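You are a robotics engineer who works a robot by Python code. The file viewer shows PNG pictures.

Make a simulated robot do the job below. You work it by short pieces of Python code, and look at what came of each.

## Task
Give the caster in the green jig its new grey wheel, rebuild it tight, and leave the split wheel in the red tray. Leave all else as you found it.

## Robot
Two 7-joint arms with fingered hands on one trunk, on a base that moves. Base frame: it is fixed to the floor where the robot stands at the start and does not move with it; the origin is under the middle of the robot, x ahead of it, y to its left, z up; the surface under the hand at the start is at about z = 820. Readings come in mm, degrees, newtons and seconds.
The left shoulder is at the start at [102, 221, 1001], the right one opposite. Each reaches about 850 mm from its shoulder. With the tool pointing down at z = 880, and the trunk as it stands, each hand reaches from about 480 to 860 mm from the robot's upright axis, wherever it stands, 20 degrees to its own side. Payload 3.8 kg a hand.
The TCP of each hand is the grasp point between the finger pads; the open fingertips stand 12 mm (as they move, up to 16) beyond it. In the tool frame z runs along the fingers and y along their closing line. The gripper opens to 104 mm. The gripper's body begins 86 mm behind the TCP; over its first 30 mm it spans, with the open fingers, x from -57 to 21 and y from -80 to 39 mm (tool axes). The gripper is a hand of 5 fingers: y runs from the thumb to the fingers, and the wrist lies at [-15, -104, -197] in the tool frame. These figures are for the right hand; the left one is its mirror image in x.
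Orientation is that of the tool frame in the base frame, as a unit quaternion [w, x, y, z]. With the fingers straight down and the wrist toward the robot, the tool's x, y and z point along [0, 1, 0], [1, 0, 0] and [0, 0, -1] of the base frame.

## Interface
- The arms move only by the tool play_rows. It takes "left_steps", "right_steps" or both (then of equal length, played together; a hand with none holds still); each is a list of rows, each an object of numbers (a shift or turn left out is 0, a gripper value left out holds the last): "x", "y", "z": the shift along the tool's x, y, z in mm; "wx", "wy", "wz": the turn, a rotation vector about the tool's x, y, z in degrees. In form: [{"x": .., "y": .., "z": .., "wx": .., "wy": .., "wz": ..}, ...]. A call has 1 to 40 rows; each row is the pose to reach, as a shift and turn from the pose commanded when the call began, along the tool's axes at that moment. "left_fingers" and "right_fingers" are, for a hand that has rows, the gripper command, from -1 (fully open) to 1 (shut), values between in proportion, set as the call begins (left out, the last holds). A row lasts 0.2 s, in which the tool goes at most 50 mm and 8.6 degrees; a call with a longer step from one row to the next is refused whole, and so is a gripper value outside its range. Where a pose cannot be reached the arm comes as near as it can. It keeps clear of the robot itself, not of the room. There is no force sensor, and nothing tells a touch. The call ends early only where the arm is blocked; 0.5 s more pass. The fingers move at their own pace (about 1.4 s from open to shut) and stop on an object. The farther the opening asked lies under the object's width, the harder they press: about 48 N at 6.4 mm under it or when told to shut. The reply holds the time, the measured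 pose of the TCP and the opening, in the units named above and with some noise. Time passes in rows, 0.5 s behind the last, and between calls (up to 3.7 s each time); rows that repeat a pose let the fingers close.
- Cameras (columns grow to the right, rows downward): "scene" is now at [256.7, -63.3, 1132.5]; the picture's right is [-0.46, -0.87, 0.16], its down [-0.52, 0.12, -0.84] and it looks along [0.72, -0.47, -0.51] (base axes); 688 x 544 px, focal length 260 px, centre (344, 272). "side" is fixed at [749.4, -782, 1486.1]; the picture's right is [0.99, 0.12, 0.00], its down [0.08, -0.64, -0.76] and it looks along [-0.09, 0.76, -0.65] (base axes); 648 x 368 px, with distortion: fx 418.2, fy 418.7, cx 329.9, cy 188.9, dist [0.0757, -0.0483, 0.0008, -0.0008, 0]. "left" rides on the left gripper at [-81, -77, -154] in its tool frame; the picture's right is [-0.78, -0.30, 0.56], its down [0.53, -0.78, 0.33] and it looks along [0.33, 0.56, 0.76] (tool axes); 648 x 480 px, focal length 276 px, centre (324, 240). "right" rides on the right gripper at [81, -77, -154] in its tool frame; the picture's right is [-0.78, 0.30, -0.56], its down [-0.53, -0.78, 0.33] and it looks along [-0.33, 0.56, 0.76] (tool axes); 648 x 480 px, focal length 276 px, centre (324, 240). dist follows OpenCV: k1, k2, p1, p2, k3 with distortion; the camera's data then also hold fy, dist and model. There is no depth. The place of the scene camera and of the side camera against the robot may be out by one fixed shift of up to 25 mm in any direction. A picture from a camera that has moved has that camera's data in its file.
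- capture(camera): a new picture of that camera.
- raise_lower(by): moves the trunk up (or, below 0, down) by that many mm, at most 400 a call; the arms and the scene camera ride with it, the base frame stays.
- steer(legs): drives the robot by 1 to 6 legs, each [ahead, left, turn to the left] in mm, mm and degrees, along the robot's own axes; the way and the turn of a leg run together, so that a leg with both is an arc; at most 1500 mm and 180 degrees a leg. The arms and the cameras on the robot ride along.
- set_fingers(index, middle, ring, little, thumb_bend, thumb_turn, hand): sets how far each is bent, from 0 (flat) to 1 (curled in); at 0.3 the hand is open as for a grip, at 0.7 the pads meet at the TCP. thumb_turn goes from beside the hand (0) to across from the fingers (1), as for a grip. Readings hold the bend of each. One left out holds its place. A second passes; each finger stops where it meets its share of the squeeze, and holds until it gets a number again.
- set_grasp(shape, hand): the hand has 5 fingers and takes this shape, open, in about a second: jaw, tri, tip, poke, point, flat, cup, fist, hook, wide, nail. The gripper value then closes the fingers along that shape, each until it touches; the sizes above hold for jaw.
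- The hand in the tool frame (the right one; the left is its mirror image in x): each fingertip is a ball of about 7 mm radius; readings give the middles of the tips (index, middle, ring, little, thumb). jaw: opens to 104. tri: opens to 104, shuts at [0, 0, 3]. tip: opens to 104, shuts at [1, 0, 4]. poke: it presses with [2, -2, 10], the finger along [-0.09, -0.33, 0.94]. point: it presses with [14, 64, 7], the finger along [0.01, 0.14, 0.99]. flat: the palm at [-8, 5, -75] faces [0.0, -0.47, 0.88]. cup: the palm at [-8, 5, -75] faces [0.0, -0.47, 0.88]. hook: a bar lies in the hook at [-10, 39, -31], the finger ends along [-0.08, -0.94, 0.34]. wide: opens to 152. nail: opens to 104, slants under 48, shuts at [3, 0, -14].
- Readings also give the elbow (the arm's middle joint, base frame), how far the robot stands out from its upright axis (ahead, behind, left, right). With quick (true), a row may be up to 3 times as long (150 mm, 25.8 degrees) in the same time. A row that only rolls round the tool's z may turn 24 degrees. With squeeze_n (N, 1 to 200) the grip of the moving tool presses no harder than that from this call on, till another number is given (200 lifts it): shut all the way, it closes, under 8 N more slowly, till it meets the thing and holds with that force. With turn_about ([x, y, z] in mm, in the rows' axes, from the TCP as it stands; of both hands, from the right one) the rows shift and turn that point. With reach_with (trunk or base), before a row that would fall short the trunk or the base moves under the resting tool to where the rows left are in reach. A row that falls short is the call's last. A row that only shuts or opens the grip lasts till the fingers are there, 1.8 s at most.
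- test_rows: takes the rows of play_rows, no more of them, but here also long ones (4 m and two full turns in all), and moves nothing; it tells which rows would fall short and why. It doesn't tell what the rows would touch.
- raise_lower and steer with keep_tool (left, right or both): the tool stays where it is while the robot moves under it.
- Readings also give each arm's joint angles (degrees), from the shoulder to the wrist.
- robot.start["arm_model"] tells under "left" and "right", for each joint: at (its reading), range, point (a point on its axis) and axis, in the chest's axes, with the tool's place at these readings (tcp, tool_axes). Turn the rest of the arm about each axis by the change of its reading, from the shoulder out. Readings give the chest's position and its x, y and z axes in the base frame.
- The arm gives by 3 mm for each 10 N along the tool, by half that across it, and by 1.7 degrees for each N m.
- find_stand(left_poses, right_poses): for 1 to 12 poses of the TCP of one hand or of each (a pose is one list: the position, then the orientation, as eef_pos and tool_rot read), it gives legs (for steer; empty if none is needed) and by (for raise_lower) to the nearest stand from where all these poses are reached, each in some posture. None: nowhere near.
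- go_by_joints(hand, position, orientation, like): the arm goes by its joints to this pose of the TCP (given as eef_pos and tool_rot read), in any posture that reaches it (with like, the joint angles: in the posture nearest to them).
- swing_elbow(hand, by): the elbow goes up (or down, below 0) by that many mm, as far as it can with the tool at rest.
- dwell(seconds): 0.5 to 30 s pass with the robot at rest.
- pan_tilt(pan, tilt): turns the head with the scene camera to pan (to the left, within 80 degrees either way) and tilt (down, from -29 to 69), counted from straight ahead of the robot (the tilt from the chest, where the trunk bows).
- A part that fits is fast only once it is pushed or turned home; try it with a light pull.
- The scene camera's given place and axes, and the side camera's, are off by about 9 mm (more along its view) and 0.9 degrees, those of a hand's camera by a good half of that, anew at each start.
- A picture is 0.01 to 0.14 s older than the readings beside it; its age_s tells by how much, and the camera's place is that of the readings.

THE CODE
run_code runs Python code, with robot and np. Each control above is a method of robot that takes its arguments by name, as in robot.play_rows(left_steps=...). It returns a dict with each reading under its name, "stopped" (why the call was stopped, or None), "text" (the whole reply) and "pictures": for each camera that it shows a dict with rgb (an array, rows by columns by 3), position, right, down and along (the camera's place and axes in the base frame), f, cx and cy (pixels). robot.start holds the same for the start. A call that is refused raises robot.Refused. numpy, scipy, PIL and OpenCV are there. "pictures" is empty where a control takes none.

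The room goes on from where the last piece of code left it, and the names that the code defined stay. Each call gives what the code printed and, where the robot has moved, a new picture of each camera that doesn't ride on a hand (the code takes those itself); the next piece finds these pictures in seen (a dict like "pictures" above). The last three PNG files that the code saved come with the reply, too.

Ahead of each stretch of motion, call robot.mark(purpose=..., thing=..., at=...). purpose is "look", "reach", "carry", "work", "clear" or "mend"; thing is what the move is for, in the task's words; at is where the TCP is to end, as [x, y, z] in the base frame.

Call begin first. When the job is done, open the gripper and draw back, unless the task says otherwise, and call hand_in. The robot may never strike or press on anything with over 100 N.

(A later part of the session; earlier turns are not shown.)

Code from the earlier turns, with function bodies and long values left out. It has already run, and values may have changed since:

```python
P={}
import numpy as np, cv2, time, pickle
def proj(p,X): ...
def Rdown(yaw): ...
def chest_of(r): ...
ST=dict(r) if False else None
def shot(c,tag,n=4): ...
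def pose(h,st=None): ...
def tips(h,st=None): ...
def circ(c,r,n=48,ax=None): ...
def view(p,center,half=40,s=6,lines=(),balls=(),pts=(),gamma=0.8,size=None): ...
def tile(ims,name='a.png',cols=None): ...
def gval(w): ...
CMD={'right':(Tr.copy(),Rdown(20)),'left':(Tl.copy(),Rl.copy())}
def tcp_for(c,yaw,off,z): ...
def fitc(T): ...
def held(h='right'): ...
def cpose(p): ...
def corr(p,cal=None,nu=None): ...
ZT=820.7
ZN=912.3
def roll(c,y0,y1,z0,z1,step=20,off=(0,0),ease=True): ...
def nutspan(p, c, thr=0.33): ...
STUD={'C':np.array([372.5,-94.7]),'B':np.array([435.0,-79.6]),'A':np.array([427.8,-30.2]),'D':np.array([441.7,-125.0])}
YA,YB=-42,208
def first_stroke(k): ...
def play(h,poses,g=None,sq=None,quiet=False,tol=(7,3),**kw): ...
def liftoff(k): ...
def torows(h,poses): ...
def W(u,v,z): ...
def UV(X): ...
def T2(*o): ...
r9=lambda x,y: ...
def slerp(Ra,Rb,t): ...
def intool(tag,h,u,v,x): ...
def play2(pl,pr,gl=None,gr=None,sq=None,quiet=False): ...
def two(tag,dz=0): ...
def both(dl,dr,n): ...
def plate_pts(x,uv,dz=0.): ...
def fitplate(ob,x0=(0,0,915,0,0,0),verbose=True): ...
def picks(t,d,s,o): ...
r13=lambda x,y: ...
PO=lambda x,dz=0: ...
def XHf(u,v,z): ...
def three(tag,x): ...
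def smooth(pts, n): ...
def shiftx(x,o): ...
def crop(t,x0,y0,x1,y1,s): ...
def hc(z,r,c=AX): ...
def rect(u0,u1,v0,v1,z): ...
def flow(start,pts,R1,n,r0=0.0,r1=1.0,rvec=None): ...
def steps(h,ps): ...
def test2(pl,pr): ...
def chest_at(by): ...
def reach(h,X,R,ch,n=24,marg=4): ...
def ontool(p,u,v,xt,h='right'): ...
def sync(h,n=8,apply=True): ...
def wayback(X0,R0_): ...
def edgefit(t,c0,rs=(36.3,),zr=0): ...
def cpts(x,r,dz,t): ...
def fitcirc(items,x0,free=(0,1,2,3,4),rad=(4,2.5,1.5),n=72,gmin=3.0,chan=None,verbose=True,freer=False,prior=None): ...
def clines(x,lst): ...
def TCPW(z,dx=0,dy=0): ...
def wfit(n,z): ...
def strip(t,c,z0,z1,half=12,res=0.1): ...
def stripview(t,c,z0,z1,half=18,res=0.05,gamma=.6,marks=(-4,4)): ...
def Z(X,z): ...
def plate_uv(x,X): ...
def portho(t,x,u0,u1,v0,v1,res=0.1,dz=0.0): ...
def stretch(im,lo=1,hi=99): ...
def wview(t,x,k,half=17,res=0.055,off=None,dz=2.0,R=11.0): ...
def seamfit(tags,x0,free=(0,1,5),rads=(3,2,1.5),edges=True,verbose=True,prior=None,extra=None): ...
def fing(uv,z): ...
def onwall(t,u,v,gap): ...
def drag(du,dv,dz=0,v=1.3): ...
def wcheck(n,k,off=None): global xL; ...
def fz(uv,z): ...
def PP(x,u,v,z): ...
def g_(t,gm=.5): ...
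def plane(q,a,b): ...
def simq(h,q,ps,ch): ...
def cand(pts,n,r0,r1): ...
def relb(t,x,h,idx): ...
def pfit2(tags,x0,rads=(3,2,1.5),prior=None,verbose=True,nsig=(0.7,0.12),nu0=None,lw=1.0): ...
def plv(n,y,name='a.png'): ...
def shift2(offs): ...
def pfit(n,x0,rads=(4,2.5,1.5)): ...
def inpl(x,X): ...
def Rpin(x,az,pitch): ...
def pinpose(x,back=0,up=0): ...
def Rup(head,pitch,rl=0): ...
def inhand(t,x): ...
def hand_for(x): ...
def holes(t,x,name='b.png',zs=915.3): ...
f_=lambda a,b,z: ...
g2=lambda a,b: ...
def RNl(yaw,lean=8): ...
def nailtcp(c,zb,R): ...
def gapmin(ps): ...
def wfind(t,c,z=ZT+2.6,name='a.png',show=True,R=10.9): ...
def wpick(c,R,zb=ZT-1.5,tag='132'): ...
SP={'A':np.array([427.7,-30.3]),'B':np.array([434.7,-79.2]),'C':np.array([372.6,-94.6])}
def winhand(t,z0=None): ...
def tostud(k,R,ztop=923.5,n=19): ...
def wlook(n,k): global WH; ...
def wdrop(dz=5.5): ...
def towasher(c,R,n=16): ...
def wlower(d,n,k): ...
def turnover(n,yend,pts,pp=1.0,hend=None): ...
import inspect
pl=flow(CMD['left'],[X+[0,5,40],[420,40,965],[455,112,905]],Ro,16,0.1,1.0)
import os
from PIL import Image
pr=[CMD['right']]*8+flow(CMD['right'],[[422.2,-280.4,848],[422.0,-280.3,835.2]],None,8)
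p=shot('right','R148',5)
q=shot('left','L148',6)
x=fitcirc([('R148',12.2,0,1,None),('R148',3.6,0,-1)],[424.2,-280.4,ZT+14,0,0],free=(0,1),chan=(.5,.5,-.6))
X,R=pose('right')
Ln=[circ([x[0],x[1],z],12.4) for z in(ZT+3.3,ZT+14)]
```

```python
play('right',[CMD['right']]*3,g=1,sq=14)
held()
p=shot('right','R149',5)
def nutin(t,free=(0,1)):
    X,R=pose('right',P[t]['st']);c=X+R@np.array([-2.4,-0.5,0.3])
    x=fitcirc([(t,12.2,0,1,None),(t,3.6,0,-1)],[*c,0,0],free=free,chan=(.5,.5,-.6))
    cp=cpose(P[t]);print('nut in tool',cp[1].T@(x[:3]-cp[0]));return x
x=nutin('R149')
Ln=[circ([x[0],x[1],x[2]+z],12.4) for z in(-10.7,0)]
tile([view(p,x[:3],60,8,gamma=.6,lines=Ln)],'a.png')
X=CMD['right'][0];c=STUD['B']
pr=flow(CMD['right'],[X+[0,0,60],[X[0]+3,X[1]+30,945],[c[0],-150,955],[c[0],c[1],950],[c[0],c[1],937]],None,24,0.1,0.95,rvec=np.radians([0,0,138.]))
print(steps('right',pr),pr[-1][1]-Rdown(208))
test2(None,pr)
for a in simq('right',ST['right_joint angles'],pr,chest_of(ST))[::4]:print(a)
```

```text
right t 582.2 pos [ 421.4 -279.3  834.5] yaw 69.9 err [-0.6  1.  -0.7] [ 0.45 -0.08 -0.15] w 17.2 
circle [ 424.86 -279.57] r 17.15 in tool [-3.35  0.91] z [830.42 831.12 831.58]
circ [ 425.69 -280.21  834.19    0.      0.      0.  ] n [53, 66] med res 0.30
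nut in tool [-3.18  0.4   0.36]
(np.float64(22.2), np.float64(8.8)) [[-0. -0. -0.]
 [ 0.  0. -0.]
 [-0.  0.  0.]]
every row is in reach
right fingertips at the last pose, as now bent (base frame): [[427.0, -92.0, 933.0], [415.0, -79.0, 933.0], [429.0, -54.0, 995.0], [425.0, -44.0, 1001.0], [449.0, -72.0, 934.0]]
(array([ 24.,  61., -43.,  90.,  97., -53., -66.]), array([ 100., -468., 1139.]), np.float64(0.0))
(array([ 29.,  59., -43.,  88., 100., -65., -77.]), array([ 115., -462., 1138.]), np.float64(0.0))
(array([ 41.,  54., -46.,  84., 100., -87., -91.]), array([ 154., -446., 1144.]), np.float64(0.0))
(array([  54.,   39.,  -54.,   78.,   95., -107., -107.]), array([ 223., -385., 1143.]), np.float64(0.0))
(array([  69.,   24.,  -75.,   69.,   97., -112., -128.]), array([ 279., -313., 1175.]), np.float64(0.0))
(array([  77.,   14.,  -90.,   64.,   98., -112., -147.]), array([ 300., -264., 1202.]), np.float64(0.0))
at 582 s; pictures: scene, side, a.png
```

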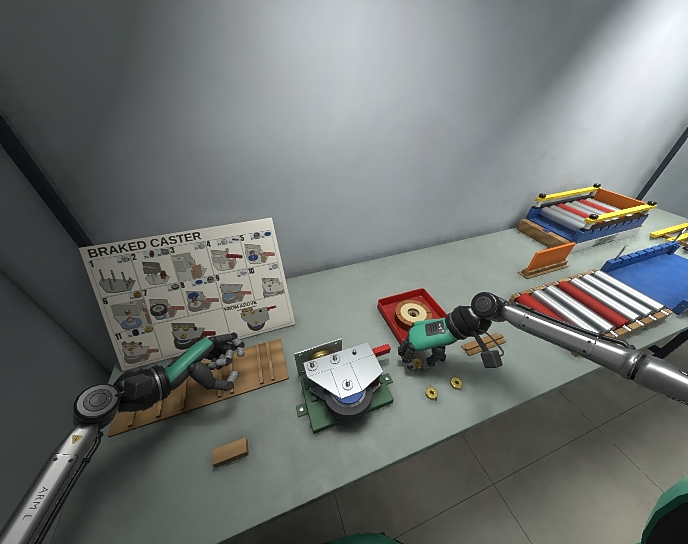

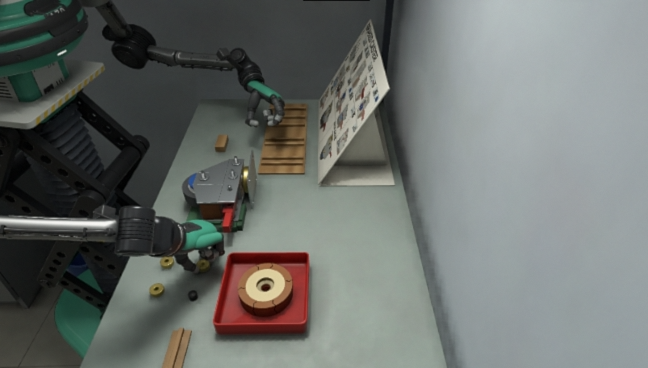

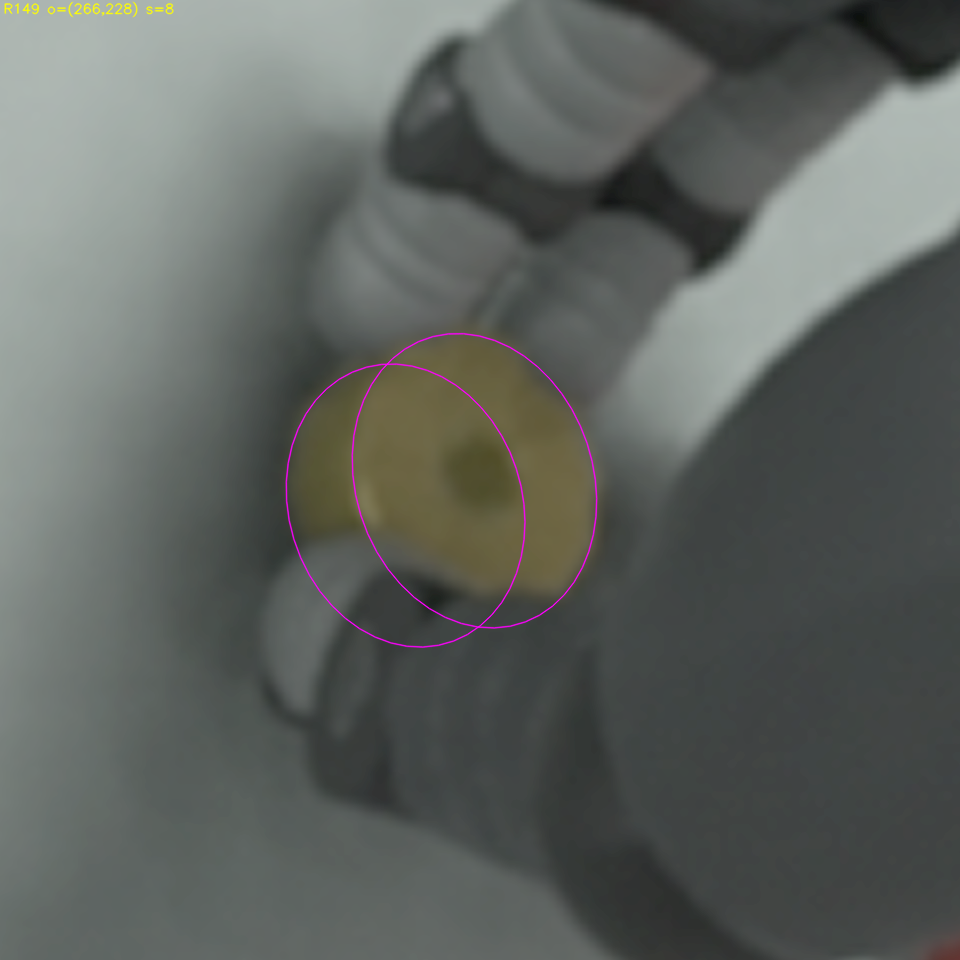

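```python
def carrynut(k,off,y0,y1=205,zend=934,n=26):
    X=CMD['right'][0];c=STUD[k];T=tcp_for(c,y1,off,zend)
    robot.mark(purpose='carry',thing='brass nut for the '+{'A':'left','B':'middle','C':'axle'}[k]+' stud',at=[round(T[0],1),round(T[1],1),919])
    pr=flow(CMD['right'],[X+[0,0,60],[X[0]+(T[0]-X[0])*.2,X[1]+30,945],[T[0],min(-150,T[1]-50),955],[T[0],T[1],952],T],None,n,0.1,0.92,rvec=np.radians([0,0,y1-y0]))
    print(steps('right',pr));play('right',pr)
def nutlook(k,n,z0=895,z1=942):
    a=shot('right','R'+n,6);b=shot('left','L'+n,6);held();x=nutin('R'+n)
    print('nutspan',nutspan(b,STUD[k]))
    tile([view(a,x[:3],40,8,gamma=.6),stripview('R'+n,STUD[k],z0,z1,marks=(-12.4,-4,0,4,12.4)),stripview('L'+n,STUD[k],z0,z1,marks=(-12.4,-4,0,4,12.4))],'a.png');return x
carrynut('B',(-3.2,0.5),70)
import linecache
src=[(k,''.join(v[2])) for k,v in linecache.cache.items() if k.startswith('code') and len(v)==4]
for k,s in src:
    if 'def stripview' in s or 'def fitcirc' in s or 'def tile' in s or 'def view' in s:print(k)
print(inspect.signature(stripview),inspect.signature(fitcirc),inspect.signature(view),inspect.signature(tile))
a=shot('right','R150',6);b=shot('left','L150',6);held();x=nutin('R150')
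tile([view(a,x[:3],50,8,gamma=.6),view(b,[*STUD['B'],918],33.4,12,gamma=.6)],'a.png')
tile([stripview('R150',STUD['B'],895,940,marks=(-12.4,-4,0,4,12.4)),stripview('L150',STUD['B'],895,940,marks=(-12.4,-4,0,4,12.4))],'b.png')
```

```text
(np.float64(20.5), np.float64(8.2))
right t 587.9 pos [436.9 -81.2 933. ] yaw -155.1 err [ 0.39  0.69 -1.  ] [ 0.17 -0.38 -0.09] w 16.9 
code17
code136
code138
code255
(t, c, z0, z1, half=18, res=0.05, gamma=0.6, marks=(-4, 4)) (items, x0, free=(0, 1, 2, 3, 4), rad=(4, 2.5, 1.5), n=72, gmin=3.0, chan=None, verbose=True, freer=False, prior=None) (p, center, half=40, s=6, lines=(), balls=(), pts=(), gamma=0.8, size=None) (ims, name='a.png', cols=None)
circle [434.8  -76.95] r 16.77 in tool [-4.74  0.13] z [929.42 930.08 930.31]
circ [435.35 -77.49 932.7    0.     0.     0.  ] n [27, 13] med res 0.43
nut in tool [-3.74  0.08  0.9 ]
at 588 s; pictures: scene, side, a.png, b.png
```

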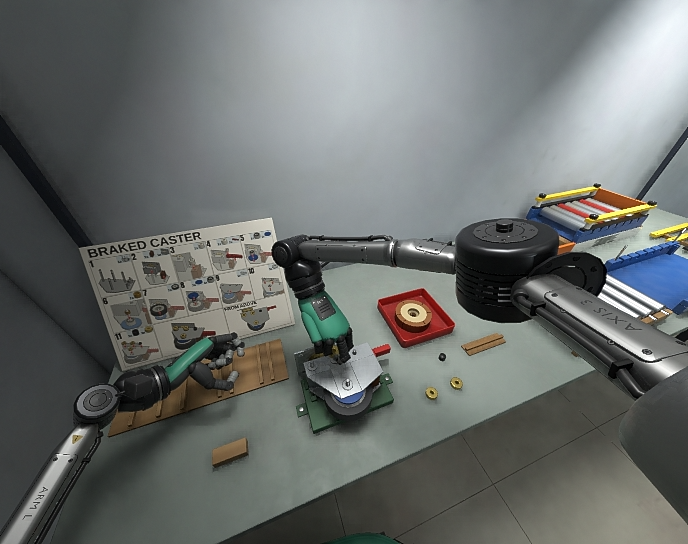

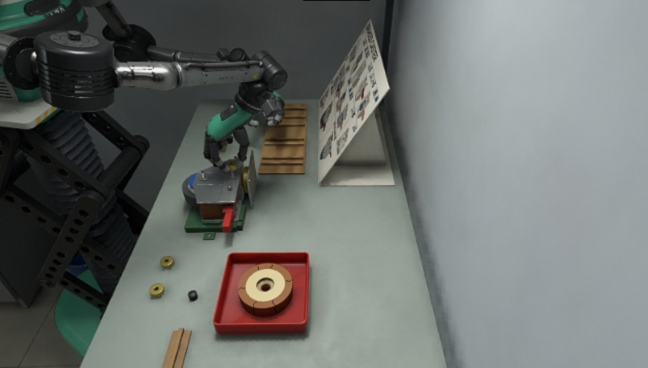

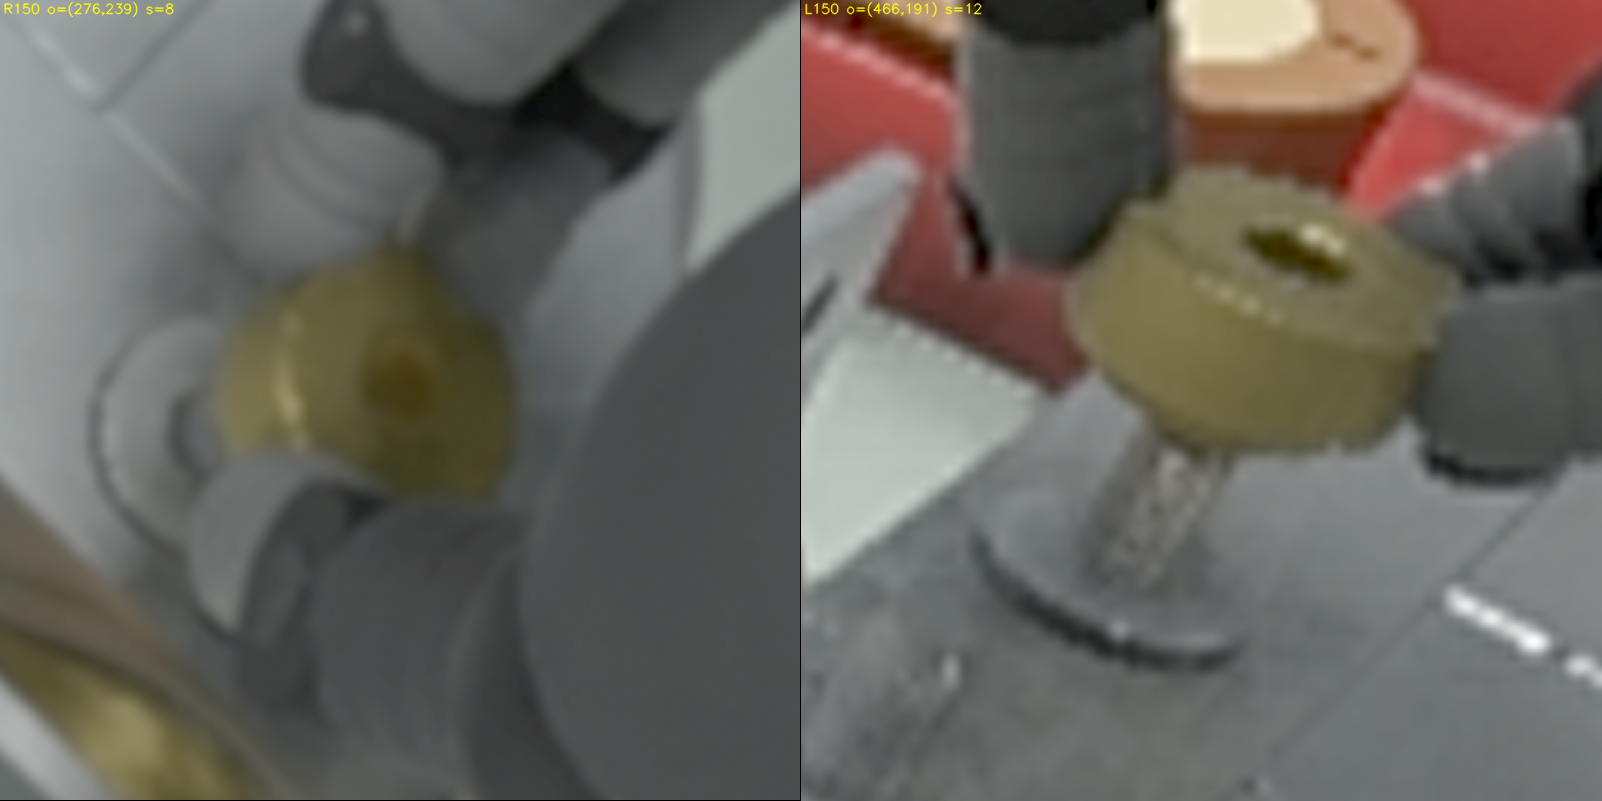

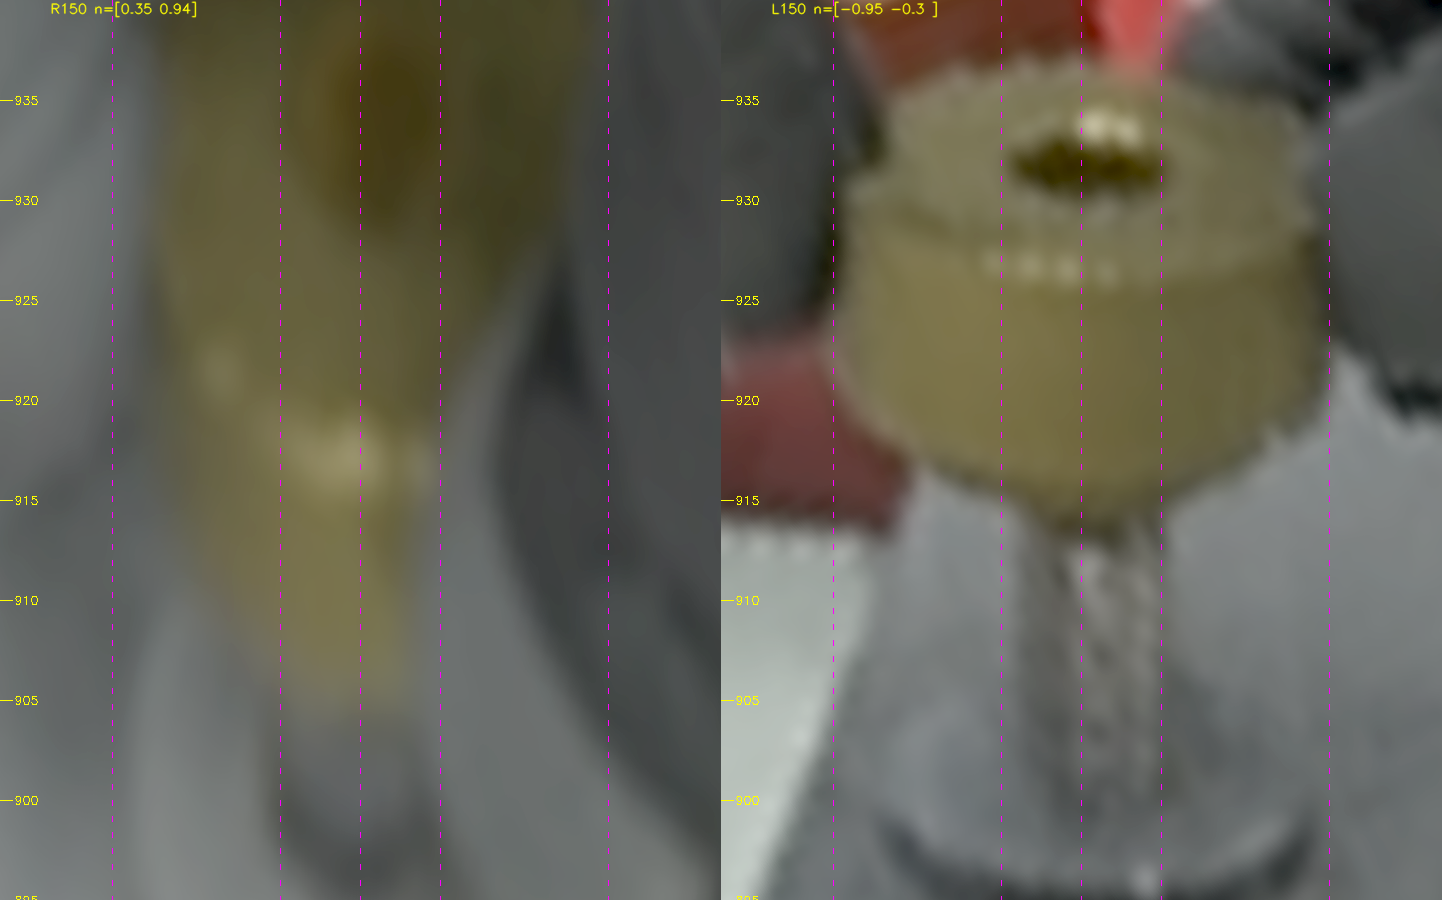

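```python
X,R=CMD['right'];d=np.array([-0.7,-1.5,0])
play('right',[(X+d*f+[0,0,-z],R) for f,z in((.6,.3),(1,1),(1,2),(1,3.2),(1,4.6),(1,6),(1,7))])
def nutlook(k,n,z0=895,z1=940):
    a=shot('right','R'+n,6);b=shot('left','L'+n,6);held();x=nutin('R'+n);print('nutspan',nutspan(b,STUD[k]))
    tile([stripview('R'+n,STUD[k],z0,z1,marks=(-12.4,-4,0,4,12.4)),stripview('L'+n,STUD[k],z0,z1,marks=(-12.4,-4,0,4,12.4))],'b.png');return x
nutlook('B','151')
for t in['B0L','B1L','B2L','B3L','B4L','B5L','apLB']:print(t,nutspan(P[t],STUD['B']))
```

```text
right t 589.6 pos [436.3 -83.1 928.2] yaw -155.2 err [0.49 0.29 1.2 ] [ 0.17 -0.38 -0.25] w 17.1 
circle [434.58 -79.91] r 16.56 in tool [-3.62  0.24] z [925.31 925.28 925.51]
circ [434.83 -79.73 927.9    0.     0.     0.  ] n [28, 22] med res 0.50
nut in tool [-3.67 -0.55 -0.18]
nutspan [944.9 915.8]
B0L [940.1 890. ]
B1L [941.1 890. ]
B2L [942.9 890. ]
B3L [940.5 890. ]
B4L [944. 890.]
B5L [944.9 890. ]
apLB [944.9 890. ]
at 590 s; pictures: scene, side, b.png
```

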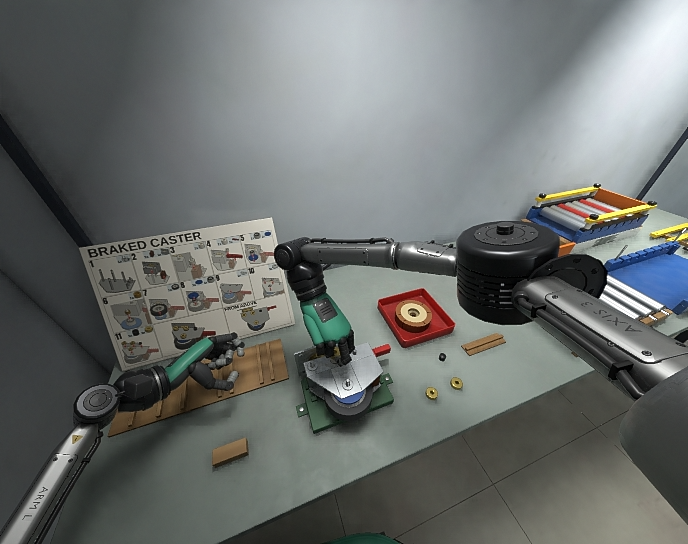

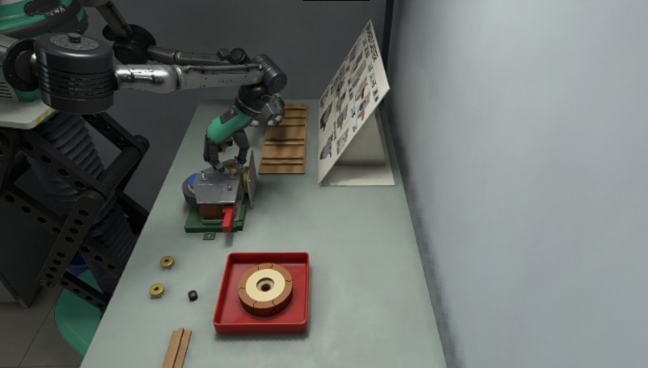

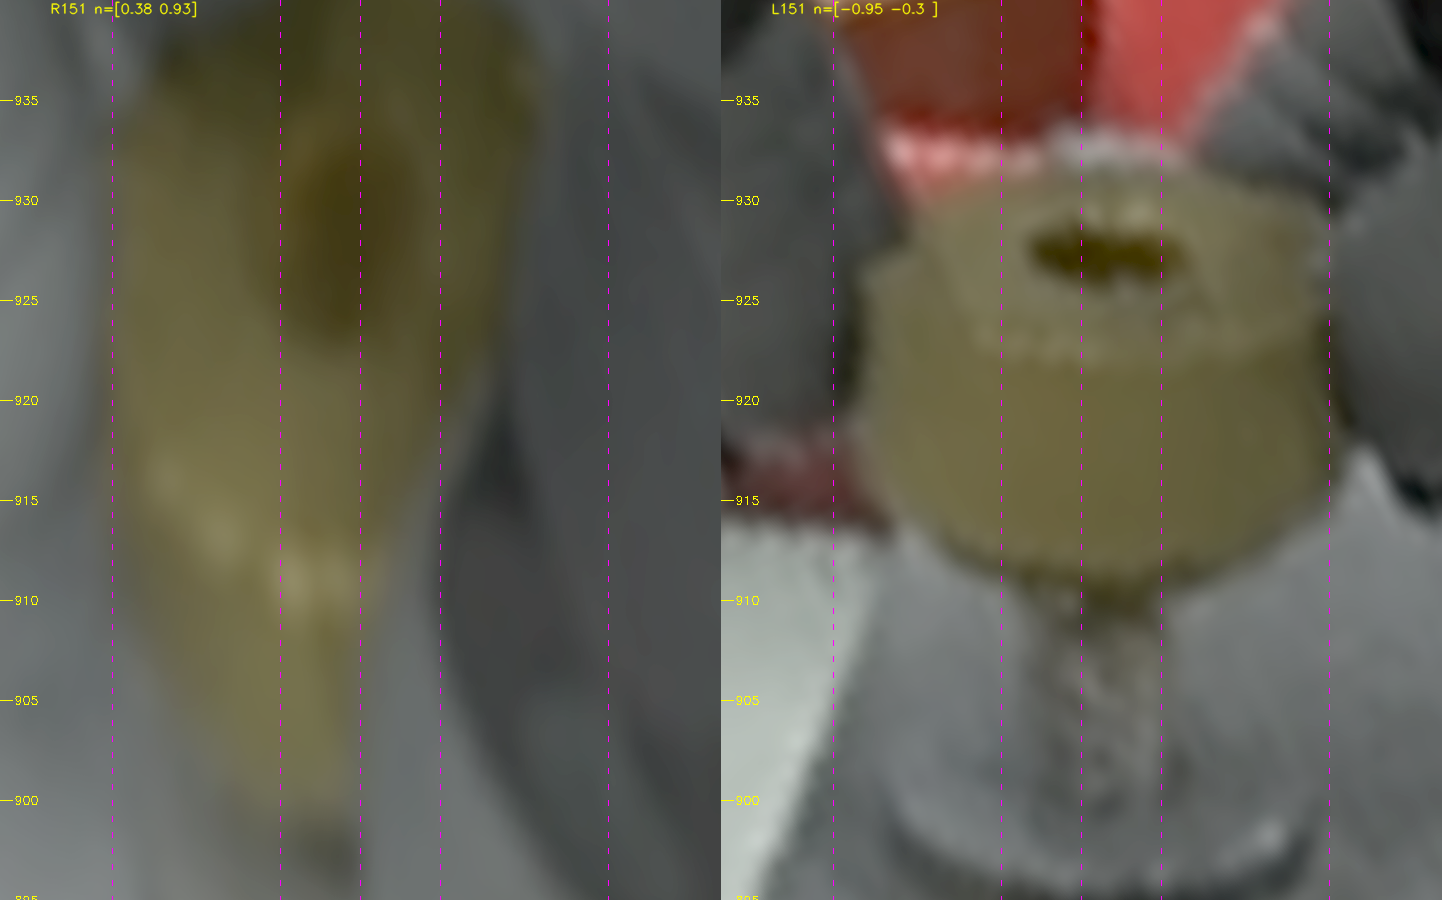

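```python
X,R=CMD['right'];d=np.array([0.2,0.1,0])
play('right',[(X+d+[0,0,-z],R) for z in(1,2.4,4,5.5,6.8,7.8)])
nutlook('B','152')
tile([stripview(t,STUD['B'],895,930,marks=(-12.4,0,12.4),half=16,res=.0667) for t in['apLB','B0L','B3L','B5L']],'a.png')
```

```text
right t 591.3 pos [438.  -82.4 920.2] yaw -155.2 err [1.99 0.89 1.  ] [ 0.17 -0.38 -0.25] w 16.2 
circle [436.36 -79.77] r 16.60 in tool [-3.08  0.41] z [916.72 917.28 917.51]
circ [435.34 -79.03 919.9    0.     0.     0.  ] n [23, 48] med res 0.28
nut in tool [-2.74 -0.45 -0.69]
nutspan [944.9 907.5]
at 591 s; pictures: scene, side, b.png, a.png
```

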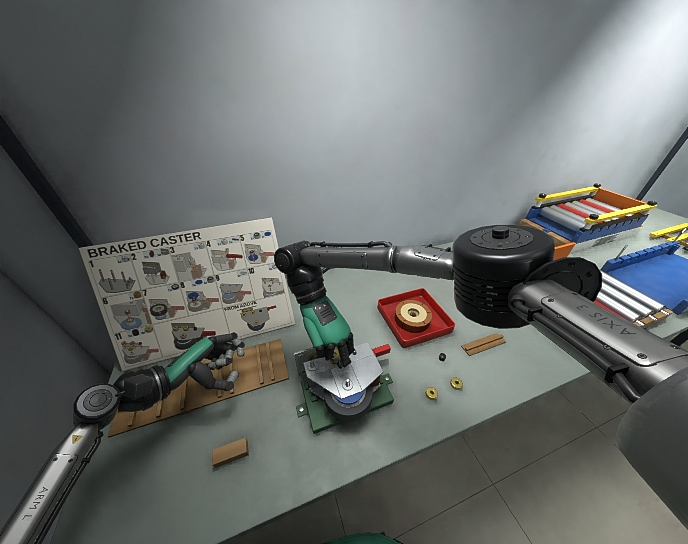

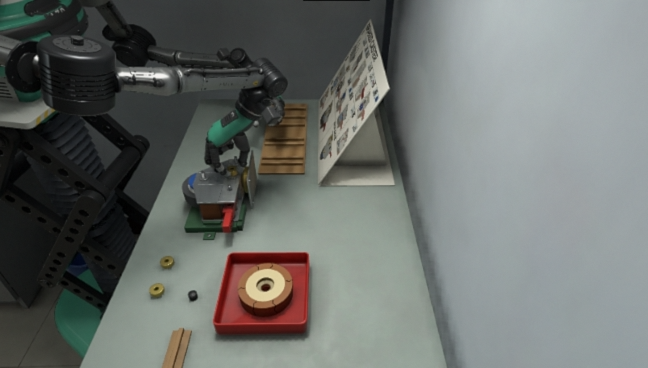

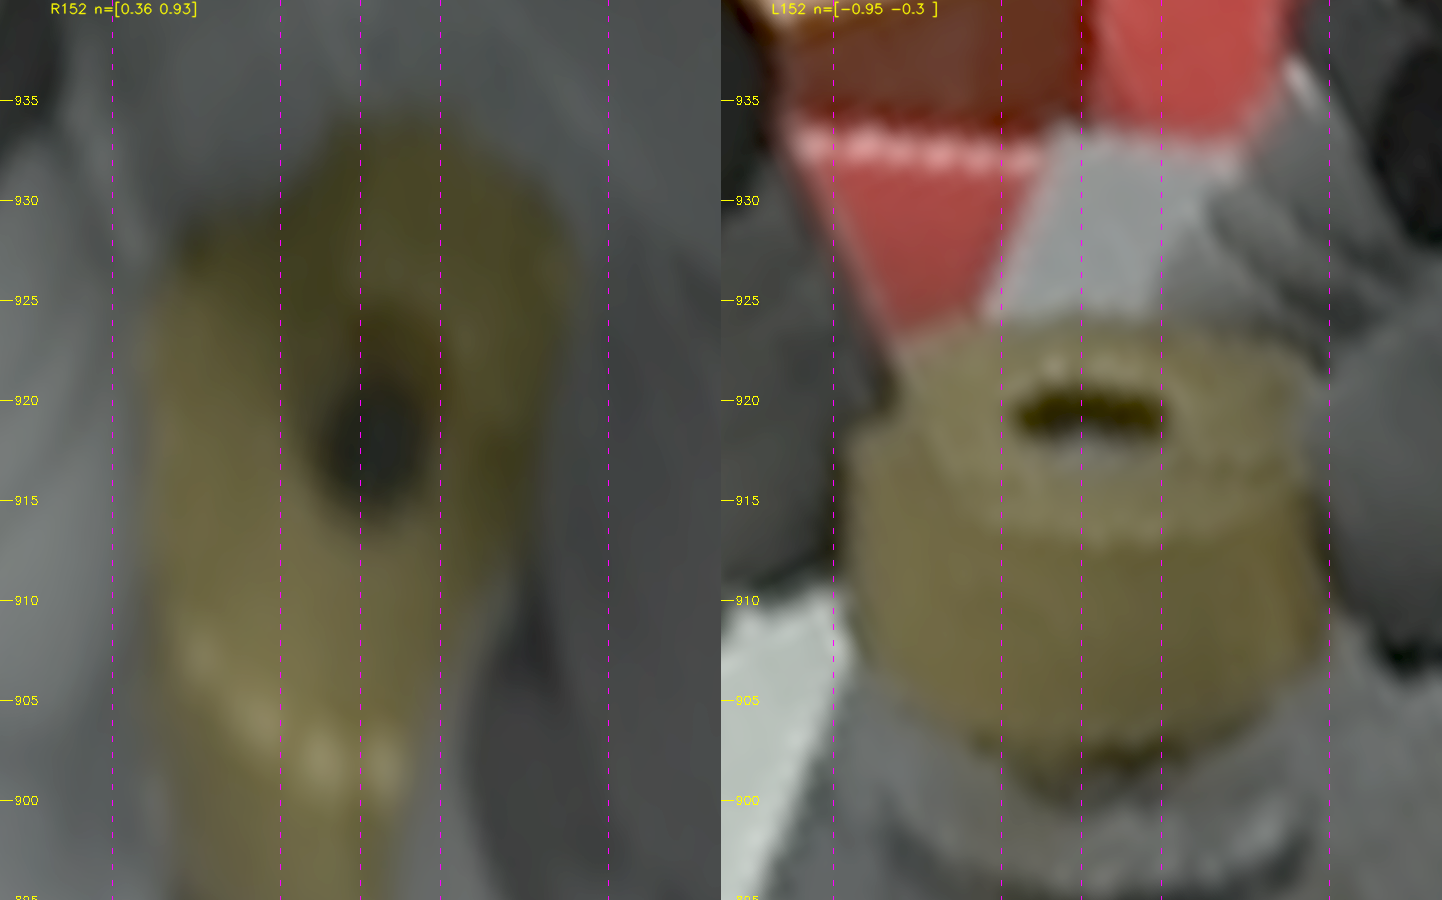

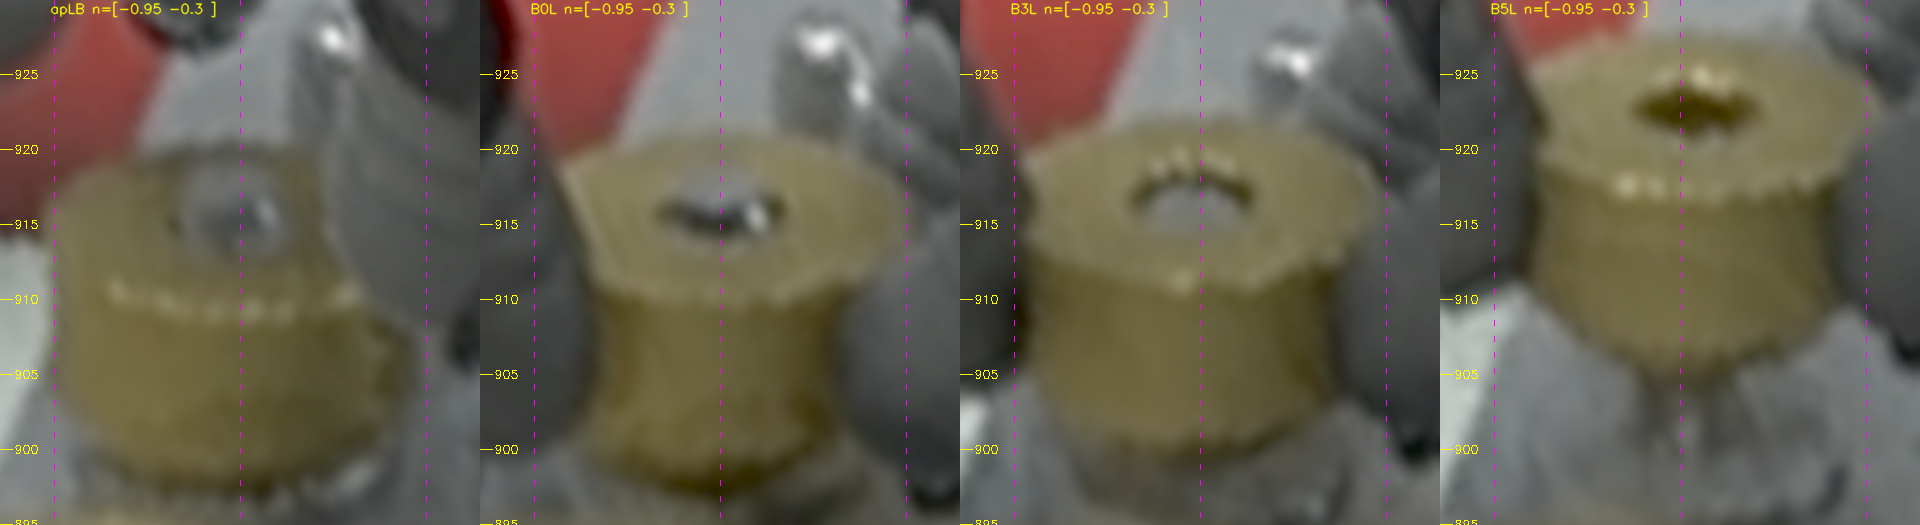

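```python
def firstin(k,y0,dz=1.8,off=(-2.5,0),y1=-42,sq=18):
    c=STUD[k];X0=CMD['right'][0];z0=X0[2]
    robot.mark(purpose='work',thing='brass nut on the '+{'A':'left','B':'middle','C':'axle'}[k]+' stud: screw it tight',at=[c[0],c[1],ZN])
    ys=list(y0-np.cumsum([4,8,8.4,8.4]));n=int(np.ceil((ys[-1]-y1-8)/17));ys+=list(np.linspace(ys[-1],y1+8,n+1)[1:])+[y1]
    d0=X0-tcp_for(c,y0,off,z0);ps=[]
    for i,y in enumerate(ys):
        f=(y0-y)/(y0-y1);ps.append((tcp_for(c,y,off,z0-(dz-.87)*min(1,(i+1)/4)-.87*f)+d0*max(0,1-(i+1)/4),Rdown(y)))
    print(steps('right',ps));play('right',ps,g=1,sq=sq,quiet=True)
def nrep(k,tag):
    c=STUD[k];pl=shot('left',tag+'L',5);pr=shot('right',tag+'R',4);e=(pose('right')[0]+cpose(pr)[0])/2-CMD['right'][0]
    t=tips('right')[[0,1,4]];cc,r_=fitc(t);ct,_=fitc(np.array(ST['right_fingertips'])[[0,1,4]])
    print(tag,'t',ST['time'],'cmdz %.1f'%CMD['right'][0][2],'err',e,'circ',cc,'r %.1f'%r_,'tool',ct,'tipz',t[:,2].round(1),'thumbx',ST['right_fingertips'][4][0],'q',np.round(ST['right_joint angles']))
    return stripview(tag+'L',c,893,928,marks=(-12.4,0,12.4),half=16,res=.0667)
firstin('B',205)
IM=[stripview('L152',STUD['B'],893,928,marks=(-12.4,0,12.4),half=16,res=.0667),nrep('B','tB0')]
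tile(IM+[stripview('apLB',STUD['B'],893,928,marks=(-12.4,0,12.4),half=16,res=.0667)],'a.png')
tile([view(P['tB0R'],[*STUD['B'],915],50,8,gamma=.6),view(P['tB0L'],[*STUD['B'],910],33.4,12,gamma=.6)],'b.png')
```

```text
(np.float64(0.7), np.float64(16.2))
tB0 t 595.4 cmdz 917.4 err [0.97 2.85 1.38] circ [435.49 -77.94] r 16.7 tool [-4.33  1.42] tipz [915.2 915.4 916.2] thumbx -1.0 q [  59.   28.  -83.  107.   26. -106.  114.]
at 595 s; pictures: scene, side, a.png, b.png
```

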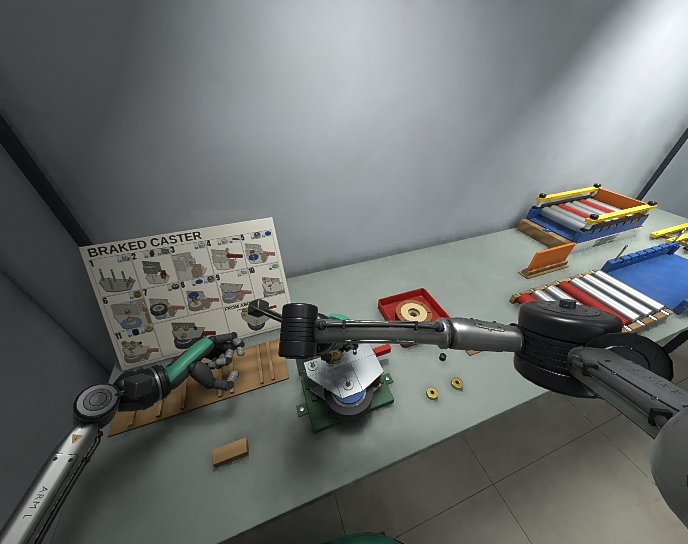

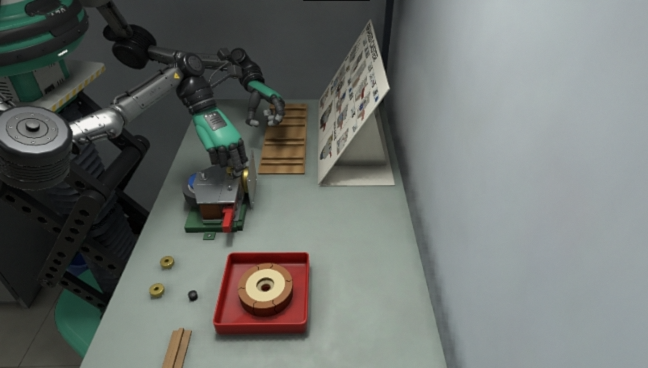

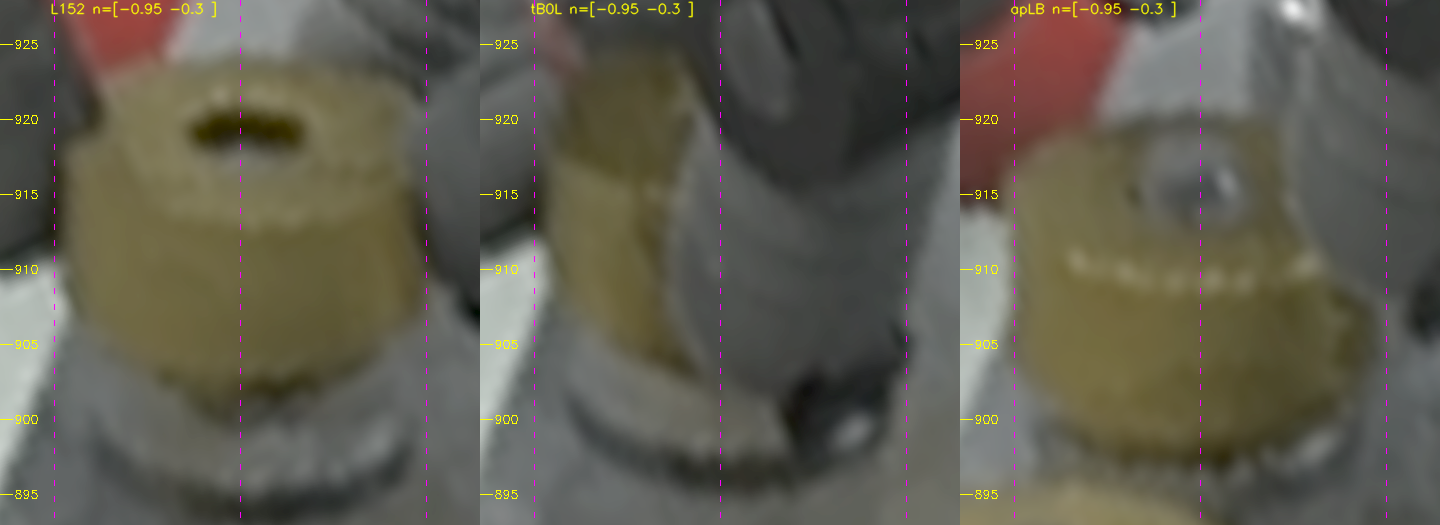

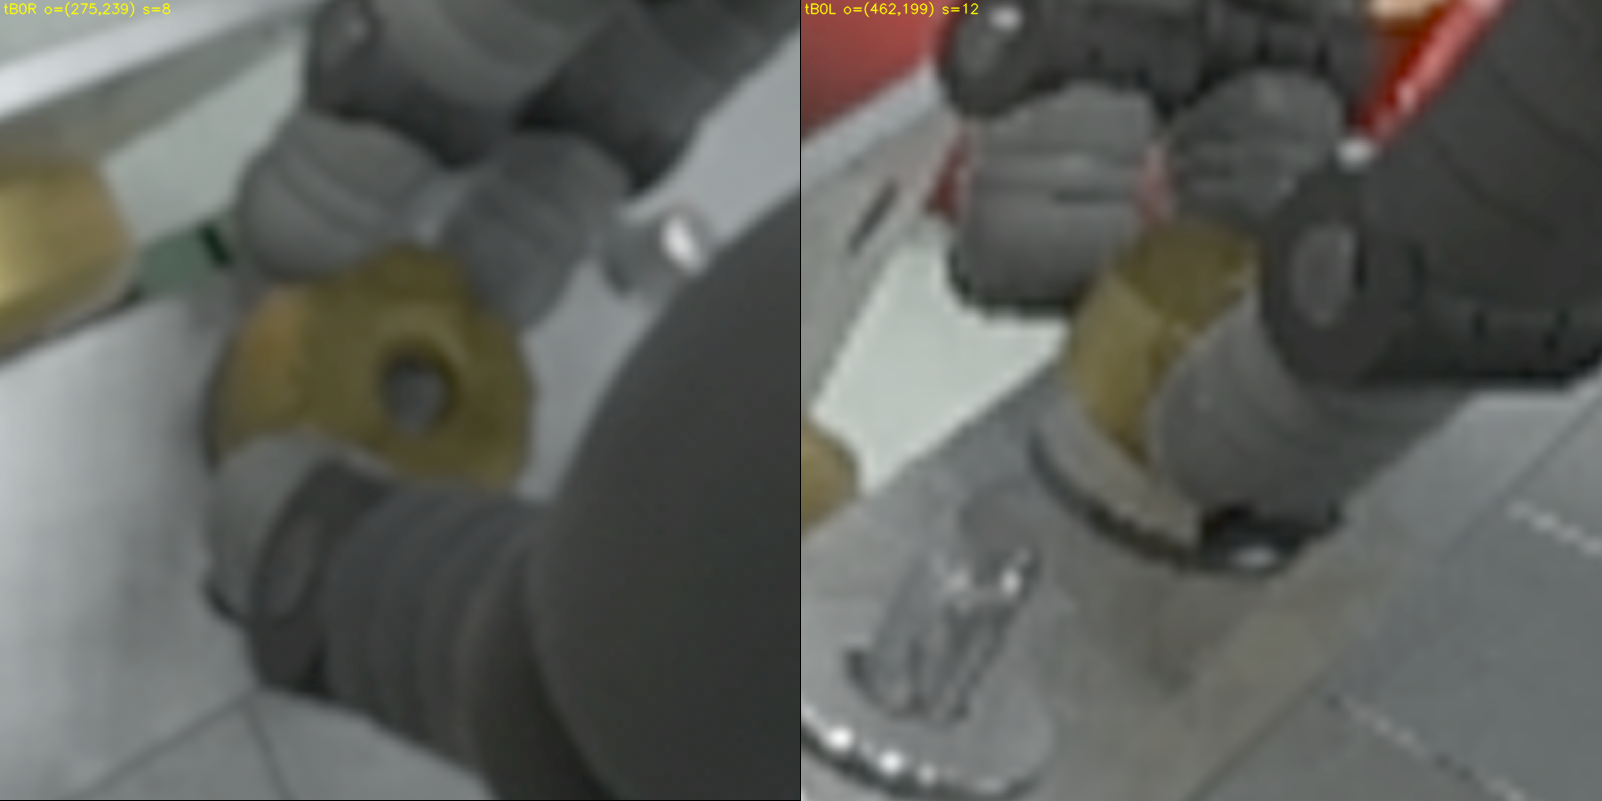

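```python
def regto(t,ref,box):
    a=P[ref]['rgb'].astype(np.float32).mean(2);b=P[t]['rgb'].astype(np.float32).mean(2)
    m=np.zeros(a.shape,np.uint8)
    for x0,y0,x1,y1 in box:m[y0:y1,x0:x1]=1
    Wm=np.eye(2,3,dtype=np.float32)
    cc,Wm=cv2.findTransformECC(b,a,Wm,cv2.MOTION_TRANSLATION,(3,60,1e-5),m,3)
    q=dict(P[ref]);q['rgb']=cv2.warpAffine(P[t]['rgb'].astype(np.float32),Wm,(648,480),flags=cv2.INTER_CUBIC).clip(0,255).astype(P[t]['rgb'].dtype);q['tag']=t+'r';P[t+'r']=q
    return Wm[:,2].round(2),round(cc,3)
print([proj(corr(P['L152']),np.array([[*SP[k],900.]])) for k in 'ABC'])
c=STUD['B']
def nback(k,z1,w=31,off=(-2,0),y0=-42,y1=205):
    c=STUD[k];X0=CMD['right'][0];ps=roll(c,y0,y1,X0[2],z1,21,off=off);d0=X0-tcp_for(c,y0,off,X0[2])
    ps=[(X+d0*max(0,1-(i+1)/4),R) for i,(X,R) in enumerate(ps)]
    play('right',[CMD['right']]+ps,g=gval(w),quiet=True)
nback('B',916.0)
shot('left','oB0',5)
BOX=[(440,275,560,340)]
for t in['tB0L','oB0']:print(regto(t,'L152',BOX))
sv=lambda t,k:stripview(t,STUD[k],893,928,marks=(-12.4,0,12.4),half=16,res=.0667)
tile([sv(t,'B') for t in['L152','tB0Lr','oB0r','apLB']],'a.png')
tile([view(P['oB0'],(500,270),100,8)],'b.png')
```

```text
[array([[468.97, 256.73]]), array([[491.41, 238.84]]), array([[564.9 , 273.03]])]
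(array([-1.38, -0.44], dtype=float32), 0.918)
(array([ 0.13, -0.21], dtype=float32), 0.996)
at 600 s; pictures: scene, side, a.png, b.png
```

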